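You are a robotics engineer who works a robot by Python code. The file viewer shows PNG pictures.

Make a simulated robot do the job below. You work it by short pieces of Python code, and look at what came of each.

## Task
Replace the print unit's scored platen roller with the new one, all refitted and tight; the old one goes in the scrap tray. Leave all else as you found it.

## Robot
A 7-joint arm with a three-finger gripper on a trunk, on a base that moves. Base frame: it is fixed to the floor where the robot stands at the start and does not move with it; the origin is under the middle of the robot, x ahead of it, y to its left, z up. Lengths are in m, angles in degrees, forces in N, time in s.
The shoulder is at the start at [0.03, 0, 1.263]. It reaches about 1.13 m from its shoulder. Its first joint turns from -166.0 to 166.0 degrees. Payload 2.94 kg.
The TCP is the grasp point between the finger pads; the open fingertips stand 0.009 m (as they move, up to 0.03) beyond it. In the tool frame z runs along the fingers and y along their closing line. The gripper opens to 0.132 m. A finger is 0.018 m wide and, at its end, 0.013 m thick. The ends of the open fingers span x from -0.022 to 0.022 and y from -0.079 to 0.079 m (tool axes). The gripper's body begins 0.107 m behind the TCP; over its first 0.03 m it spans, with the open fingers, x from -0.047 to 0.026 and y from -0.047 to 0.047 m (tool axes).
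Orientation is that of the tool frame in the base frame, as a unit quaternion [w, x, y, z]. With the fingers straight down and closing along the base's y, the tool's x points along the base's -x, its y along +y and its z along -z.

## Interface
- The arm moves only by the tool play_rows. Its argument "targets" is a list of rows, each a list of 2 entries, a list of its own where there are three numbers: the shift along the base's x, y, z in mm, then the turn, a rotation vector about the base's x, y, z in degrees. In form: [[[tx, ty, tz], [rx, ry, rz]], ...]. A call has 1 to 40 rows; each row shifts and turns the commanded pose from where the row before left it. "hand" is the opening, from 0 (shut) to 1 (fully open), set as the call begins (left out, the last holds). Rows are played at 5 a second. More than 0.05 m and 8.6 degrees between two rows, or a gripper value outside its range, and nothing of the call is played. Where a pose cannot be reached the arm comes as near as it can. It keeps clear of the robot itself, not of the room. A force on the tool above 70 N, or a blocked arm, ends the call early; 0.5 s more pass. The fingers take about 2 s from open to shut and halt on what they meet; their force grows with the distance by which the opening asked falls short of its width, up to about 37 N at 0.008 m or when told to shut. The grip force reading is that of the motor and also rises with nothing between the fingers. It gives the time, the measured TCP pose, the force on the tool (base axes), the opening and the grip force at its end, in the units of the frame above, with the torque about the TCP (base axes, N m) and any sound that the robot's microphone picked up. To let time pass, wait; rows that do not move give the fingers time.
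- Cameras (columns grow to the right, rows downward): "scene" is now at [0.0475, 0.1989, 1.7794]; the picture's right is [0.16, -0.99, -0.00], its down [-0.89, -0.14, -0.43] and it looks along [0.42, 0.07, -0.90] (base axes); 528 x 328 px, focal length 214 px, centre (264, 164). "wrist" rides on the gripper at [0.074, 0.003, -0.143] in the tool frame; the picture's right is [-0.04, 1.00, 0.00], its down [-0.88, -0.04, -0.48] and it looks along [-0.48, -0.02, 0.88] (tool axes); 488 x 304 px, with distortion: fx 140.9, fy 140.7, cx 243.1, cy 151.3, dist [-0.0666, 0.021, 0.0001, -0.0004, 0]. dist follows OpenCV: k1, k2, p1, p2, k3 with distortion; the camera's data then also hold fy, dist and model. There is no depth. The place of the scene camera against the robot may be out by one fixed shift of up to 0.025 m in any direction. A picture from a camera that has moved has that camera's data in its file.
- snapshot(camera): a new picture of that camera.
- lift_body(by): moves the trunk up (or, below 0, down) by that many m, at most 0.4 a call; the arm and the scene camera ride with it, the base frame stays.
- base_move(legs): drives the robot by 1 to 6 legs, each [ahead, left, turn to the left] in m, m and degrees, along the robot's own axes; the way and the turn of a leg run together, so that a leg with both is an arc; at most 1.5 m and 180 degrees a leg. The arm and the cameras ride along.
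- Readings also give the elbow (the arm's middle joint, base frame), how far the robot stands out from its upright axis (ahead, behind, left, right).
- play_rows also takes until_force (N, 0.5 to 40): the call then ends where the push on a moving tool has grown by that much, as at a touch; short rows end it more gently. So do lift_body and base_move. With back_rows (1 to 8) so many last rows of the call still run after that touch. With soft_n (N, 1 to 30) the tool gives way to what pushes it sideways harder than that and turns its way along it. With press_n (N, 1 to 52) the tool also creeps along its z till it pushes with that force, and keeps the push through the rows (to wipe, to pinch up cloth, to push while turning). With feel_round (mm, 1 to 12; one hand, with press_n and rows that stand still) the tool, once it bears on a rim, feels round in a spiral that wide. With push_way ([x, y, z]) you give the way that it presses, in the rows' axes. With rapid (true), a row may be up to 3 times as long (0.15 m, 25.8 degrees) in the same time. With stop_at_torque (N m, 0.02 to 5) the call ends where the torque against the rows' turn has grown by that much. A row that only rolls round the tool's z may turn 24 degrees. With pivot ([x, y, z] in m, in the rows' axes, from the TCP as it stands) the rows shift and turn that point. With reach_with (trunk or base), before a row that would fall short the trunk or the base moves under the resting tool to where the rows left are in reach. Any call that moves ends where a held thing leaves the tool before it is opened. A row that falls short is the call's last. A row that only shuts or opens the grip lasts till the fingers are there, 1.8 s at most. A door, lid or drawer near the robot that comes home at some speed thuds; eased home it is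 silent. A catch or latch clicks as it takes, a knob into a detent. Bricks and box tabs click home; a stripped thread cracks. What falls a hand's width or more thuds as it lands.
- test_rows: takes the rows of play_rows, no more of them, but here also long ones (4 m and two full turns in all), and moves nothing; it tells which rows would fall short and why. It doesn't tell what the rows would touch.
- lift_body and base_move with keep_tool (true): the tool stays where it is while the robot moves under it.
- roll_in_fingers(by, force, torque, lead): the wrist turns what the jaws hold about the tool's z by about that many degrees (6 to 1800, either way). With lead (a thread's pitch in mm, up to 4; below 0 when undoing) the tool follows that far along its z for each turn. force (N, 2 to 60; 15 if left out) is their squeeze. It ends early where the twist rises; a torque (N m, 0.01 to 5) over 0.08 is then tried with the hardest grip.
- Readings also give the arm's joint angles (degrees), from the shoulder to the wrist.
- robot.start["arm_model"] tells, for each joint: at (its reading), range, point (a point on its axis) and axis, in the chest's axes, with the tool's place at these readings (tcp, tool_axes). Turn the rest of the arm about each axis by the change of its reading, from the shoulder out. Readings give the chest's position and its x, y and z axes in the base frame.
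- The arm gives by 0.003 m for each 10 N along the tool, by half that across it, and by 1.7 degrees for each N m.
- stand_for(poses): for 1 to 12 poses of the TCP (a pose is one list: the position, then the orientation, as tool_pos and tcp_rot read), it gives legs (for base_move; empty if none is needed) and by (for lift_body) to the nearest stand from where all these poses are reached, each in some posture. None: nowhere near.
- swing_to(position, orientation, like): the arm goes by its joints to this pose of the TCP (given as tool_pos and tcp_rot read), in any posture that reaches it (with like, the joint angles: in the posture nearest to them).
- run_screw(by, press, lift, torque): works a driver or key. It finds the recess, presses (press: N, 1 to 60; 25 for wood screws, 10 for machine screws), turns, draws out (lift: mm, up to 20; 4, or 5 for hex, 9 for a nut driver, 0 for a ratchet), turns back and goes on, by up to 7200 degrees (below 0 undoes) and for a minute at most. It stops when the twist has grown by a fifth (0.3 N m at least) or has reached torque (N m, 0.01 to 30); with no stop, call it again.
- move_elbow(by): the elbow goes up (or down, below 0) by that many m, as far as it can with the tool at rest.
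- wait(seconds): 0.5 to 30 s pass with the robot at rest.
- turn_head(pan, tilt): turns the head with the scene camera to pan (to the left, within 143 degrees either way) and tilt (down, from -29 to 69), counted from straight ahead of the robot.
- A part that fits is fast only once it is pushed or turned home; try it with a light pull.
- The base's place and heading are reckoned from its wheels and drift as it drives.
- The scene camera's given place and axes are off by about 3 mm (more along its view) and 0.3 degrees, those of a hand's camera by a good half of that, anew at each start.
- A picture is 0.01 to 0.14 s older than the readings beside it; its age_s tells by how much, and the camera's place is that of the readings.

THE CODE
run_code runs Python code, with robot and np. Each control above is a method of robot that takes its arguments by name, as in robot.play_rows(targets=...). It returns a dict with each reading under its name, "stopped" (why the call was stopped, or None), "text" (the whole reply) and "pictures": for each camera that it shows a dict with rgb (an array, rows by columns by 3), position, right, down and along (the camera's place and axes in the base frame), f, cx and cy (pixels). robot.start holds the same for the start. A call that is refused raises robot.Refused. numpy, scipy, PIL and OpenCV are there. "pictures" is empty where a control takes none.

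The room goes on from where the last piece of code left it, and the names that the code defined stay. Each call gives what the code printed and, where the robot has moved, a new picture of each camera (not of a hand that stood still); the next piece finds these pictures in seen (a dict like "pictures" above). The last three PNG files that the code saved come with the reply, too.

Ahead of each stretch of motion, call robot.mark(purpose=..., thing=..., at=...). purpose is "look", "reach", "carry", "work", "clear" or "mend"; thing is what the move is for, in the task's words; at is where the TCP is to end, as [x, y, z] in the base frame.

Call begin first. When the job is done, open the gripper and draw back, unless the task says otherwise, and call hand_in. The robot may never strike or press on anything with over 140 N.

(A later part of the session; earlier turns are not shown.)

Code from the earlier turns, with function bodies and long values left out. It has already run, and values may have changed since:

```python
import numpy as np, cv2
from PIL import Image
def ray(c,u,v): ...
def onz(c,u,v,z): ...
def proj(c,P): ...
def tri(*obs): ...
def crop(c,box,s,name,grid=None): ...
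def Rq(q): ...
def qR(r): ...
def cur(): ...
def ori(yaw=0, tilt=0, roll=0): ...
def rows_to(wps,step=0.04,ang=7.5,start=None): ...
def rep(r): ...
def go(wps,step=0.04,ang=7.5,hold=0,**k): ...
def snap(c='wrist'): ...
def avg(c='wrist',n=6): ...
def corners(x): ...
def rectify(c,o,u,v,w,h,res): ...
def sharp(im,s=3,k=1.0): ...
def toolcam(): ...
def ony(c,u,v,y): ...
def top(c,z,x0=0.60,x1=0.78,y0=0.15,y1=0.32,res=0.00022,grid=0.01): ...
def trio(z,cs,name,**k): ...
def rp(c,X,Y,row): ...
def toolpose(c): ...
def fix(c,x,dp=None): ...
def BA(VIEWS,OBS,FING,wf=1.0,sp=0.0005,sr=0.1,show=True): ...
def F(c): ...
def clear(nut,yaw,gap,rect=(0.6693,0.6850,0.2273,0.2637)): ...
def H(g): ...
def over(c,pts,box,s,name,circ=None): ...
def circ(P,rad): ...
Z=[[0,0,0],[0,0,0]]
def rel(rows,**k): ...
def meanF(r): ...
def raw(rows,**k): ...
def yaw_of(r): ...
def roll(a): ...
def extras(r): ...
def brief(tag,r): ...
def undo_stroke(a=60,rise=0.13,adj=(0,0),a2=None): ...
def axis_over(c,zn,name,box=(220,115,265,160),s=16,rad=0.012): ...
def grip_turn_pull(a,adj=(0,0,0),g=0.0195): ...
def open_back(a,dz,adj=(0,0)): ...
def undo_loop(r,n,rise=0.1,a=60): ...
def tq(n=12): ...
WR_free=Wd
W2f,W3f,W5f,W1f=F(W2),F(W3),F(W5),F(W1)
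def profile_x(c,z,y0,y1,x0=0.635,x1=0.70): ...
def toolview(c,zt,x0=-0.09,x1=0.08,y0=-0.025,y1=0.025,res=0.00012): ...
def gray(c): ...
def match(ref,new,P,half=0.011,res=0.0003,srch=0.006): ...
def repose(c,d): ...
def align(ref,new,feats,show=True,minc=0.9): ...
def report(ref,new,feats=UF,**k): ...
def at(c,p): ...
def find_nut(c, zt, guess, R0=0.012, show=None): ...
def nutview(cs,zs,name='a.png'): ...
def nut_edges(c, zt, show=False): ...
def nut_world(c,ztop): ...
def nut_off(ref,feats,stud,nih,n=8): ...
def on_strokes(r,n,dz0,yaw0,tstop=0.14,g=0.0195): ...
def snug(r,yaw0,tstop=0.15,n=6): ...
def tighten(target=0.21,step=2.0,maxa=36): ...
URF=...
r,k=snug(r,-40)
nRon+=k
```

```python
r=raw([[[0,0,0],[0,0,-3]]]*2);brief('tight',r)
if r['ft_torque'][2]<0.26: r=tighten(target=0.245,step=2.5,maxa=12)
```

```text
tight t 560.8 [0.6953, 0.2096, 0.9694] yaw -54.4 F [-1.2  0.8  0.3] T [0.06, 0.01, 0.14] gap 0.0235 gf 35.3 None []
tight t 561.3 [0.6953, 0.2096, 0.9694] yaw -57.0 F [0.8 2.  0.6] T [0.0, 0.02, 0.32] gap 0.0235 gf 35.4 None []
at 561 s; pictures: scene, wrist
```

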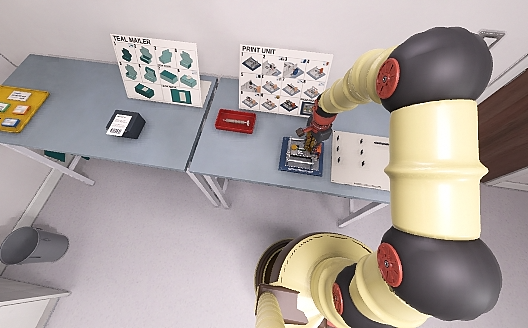

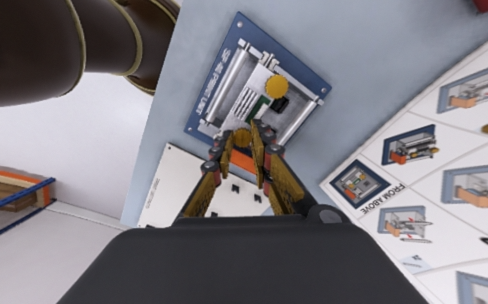

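```python
robot.mark(purpose="clear",thing="right thumb nut",at=[0.696,0.209,0.995])
r=rel([Z,[[0,0,8],[0,0,0]],[[0,0,17],[0,0,0]]],hand=H(0.036))
W55=F(avg(n=10));c55=report(WR_free,W55,URF)
Image.fromarray(np.hstack([top(w,0.947,x0=0.61,x1=0.78,y0=0.15,y1=0.33,res=0.00024) for w in (W3f,c55)])).save('a.png')
Image.fromarray(np.hstack([top(w,0.911,x0=0.61,x1=0.78,y0=0.15,y1=0.33,res=0.00024) for w in (WR_free,c55)])).save('b.png')
```

```text
t 563.7 p [0.6936, 0.2082, 0.9949] rot [  0.   -0.2 -57.5] F [0.6, -0.5, 0.6] T [-0.02, -0.05, 0.02] gap 0.0363 gf 0.0 stop None ["joints allow a turn about the tool's z of: [100.0, -240.0]"]
n 8 of 10 d [0.1 0.4 0.9] [-0.02 -0.06 -0.1 ] res px [ 0.1 -0.   0.   0.  -0.  -0.  -0.1  0.  -0.3  0.   0.3  0.1 -0.1 -0.
  0.1 -0. ]
hand - ref (mm) [-2.1  0.8 20.6] rot [ -0.37  -0.69 -17.46]
at 564 s; pictures: scene, wrist, a.png, b.png
```

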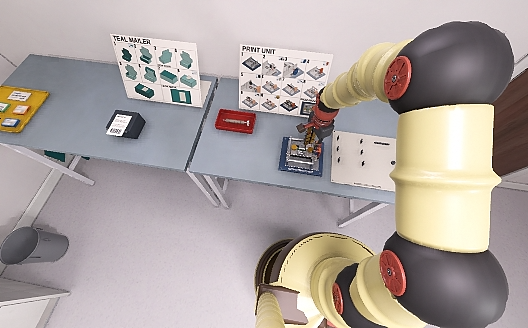

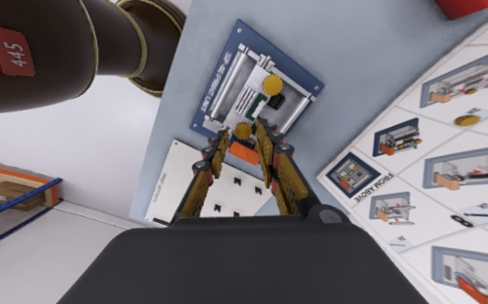

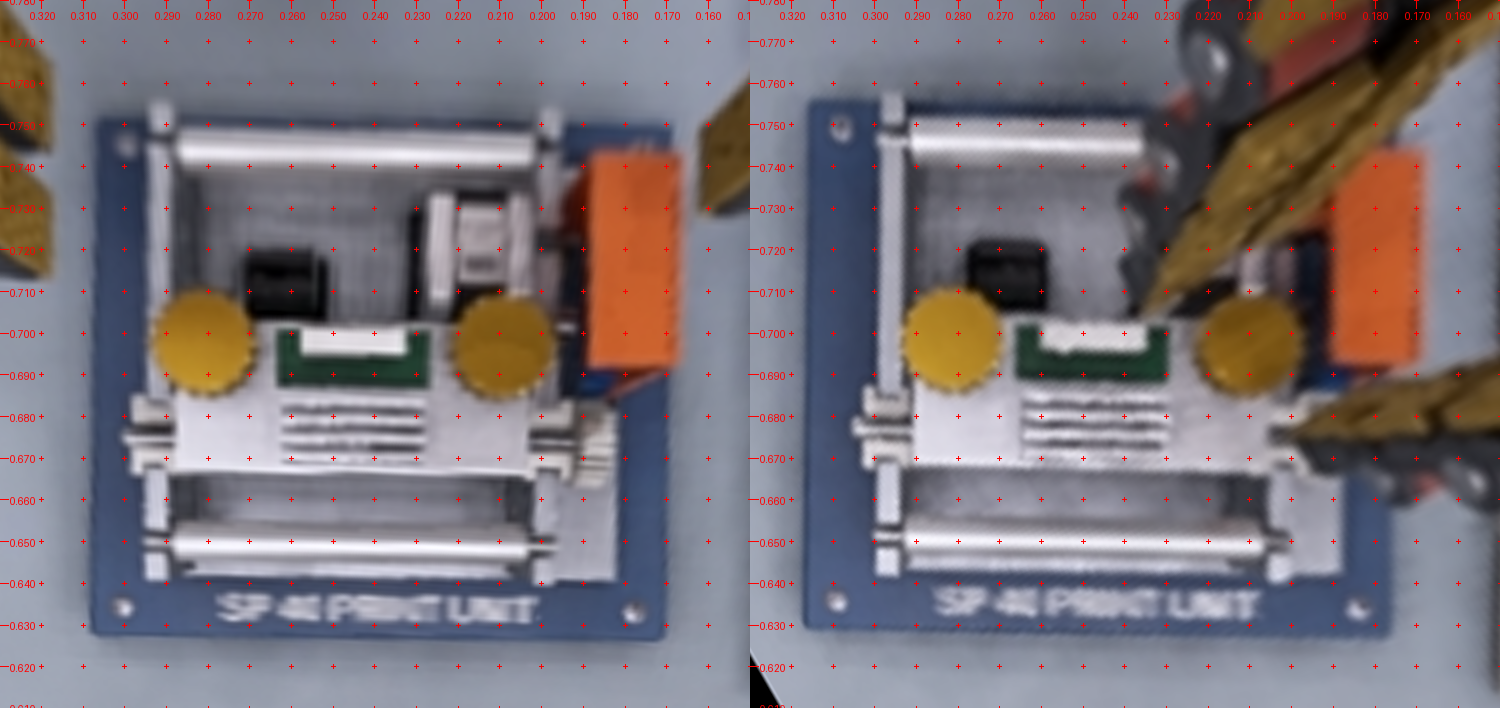

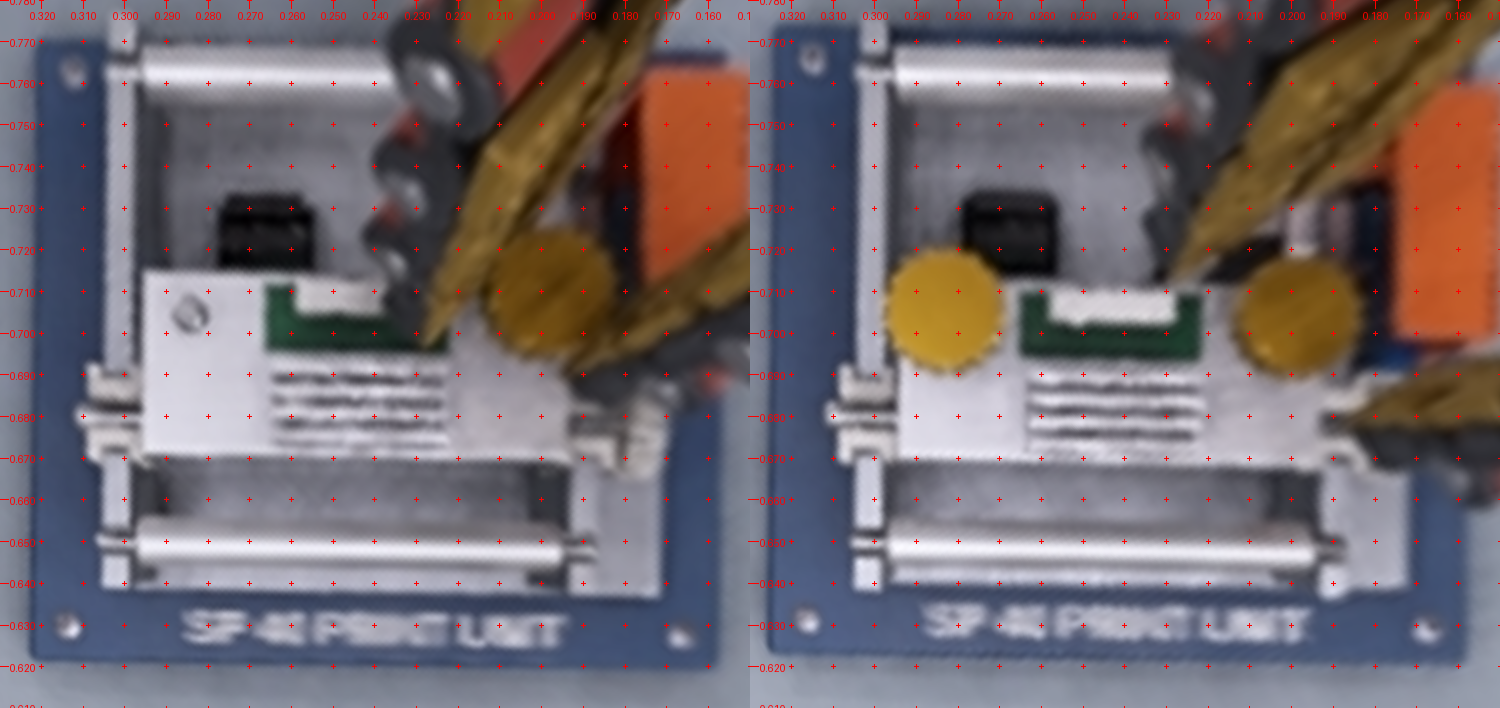

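```python
robot.mark(purpose="clear",thing="print unit",at=[0.66,0.03,1.06])
r=go([([0.69,0.19,1.03],ori(yaw=-48)),([0.66,0.03,1.06],ori(yaw=0))],hand=1.0,hold=2)
W56=F(avg(n=10));S2=avg('scene',4)
uv=proj(W56,[0.69,0.23,0.92])[0].astype(int)
box=(int(max(0,uv[0]-65)),int(max(0,uv[1]-55)),int(min(488,uv[0]+65)),int(uv[1]+50))
over(W56,[circ([0.6974,0.281,0.947],0.012),circ([0.697,0.209,0.947],0.012)],box,10,'a.png')
crop(S2,(205,35,415,200),6,'b.png')
```

```text
t 566.9 p [0.6636, 0.0323, 1.0589] rot [0.3 0.2 0.1] F [-0.7, -0.5, 0.7] T [0.02, 0.03, -0.05] gap 0.1321 gf 0.1 stop None ['mean force: [-0.34, -0.13, -0.01]', "joints allow a turn about the tool's z of: [180.0, -160.0]"]
at 567 s; pictures: scene, wrist, a.png, b.png
```

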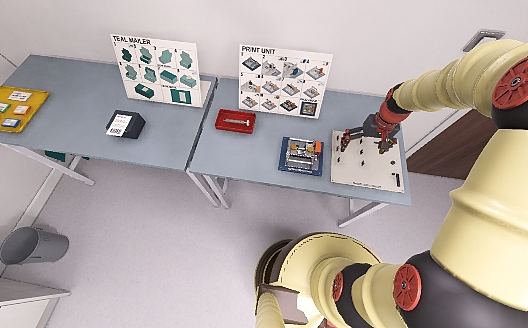

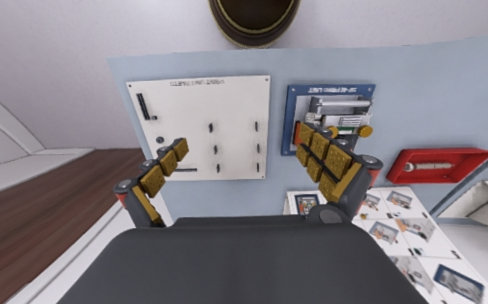

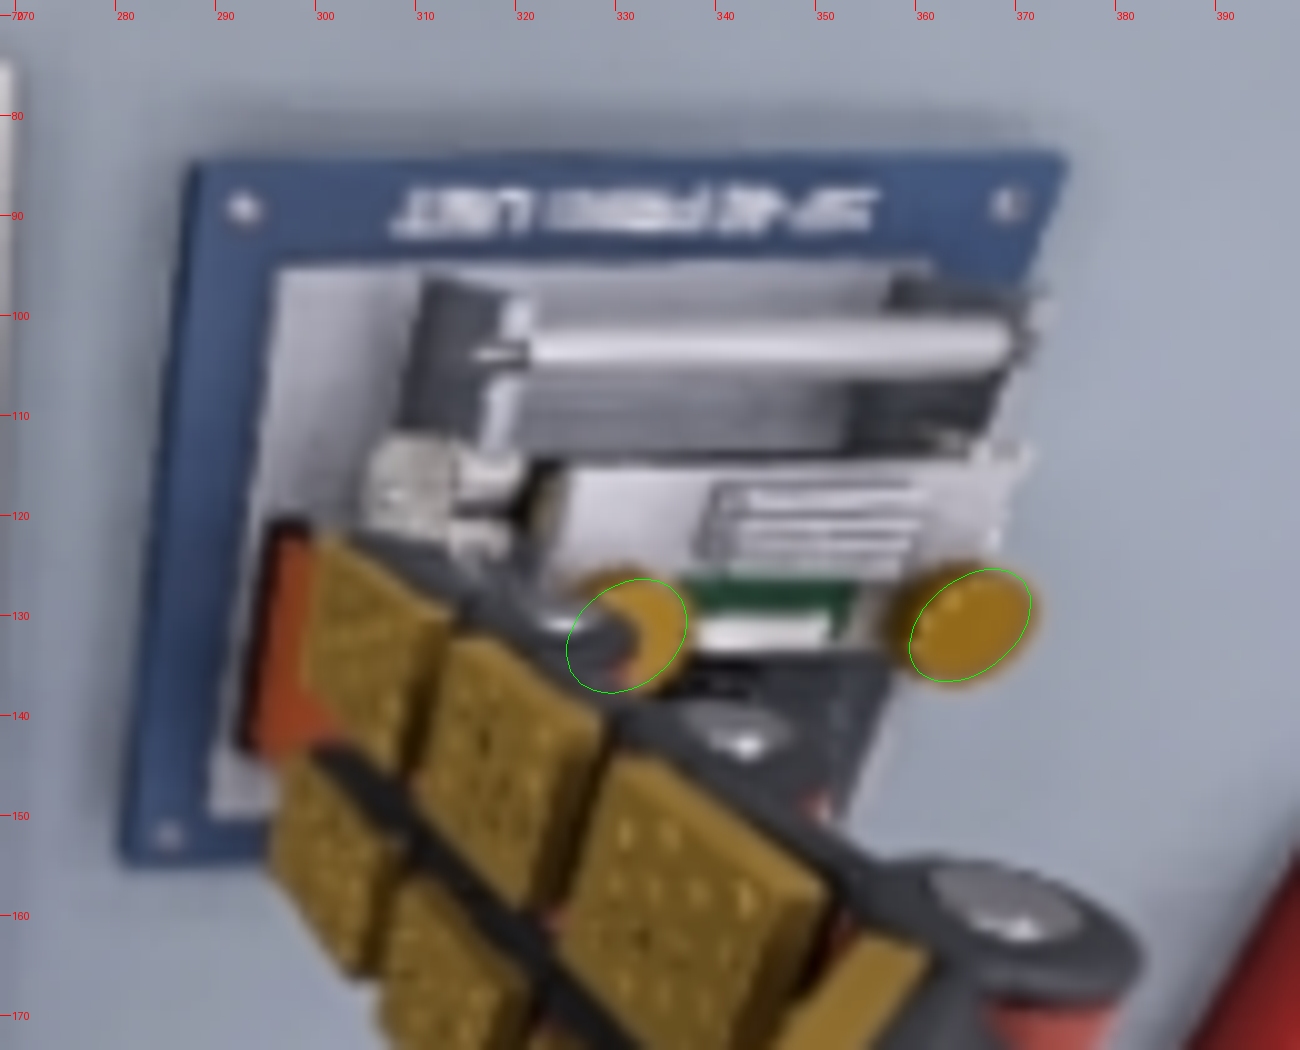

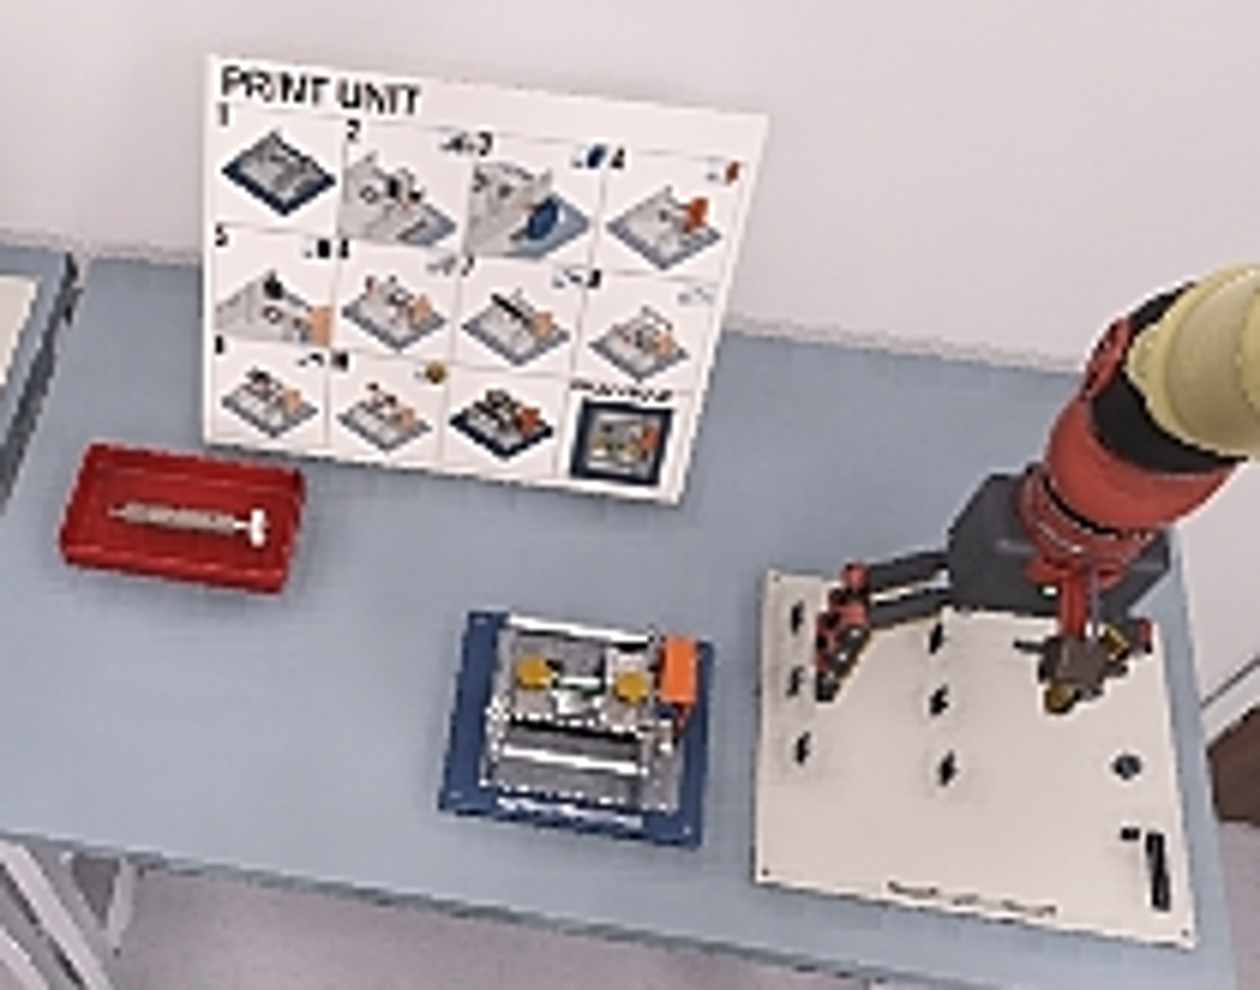

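Request:
hand_in()

```text
Handed in.
```

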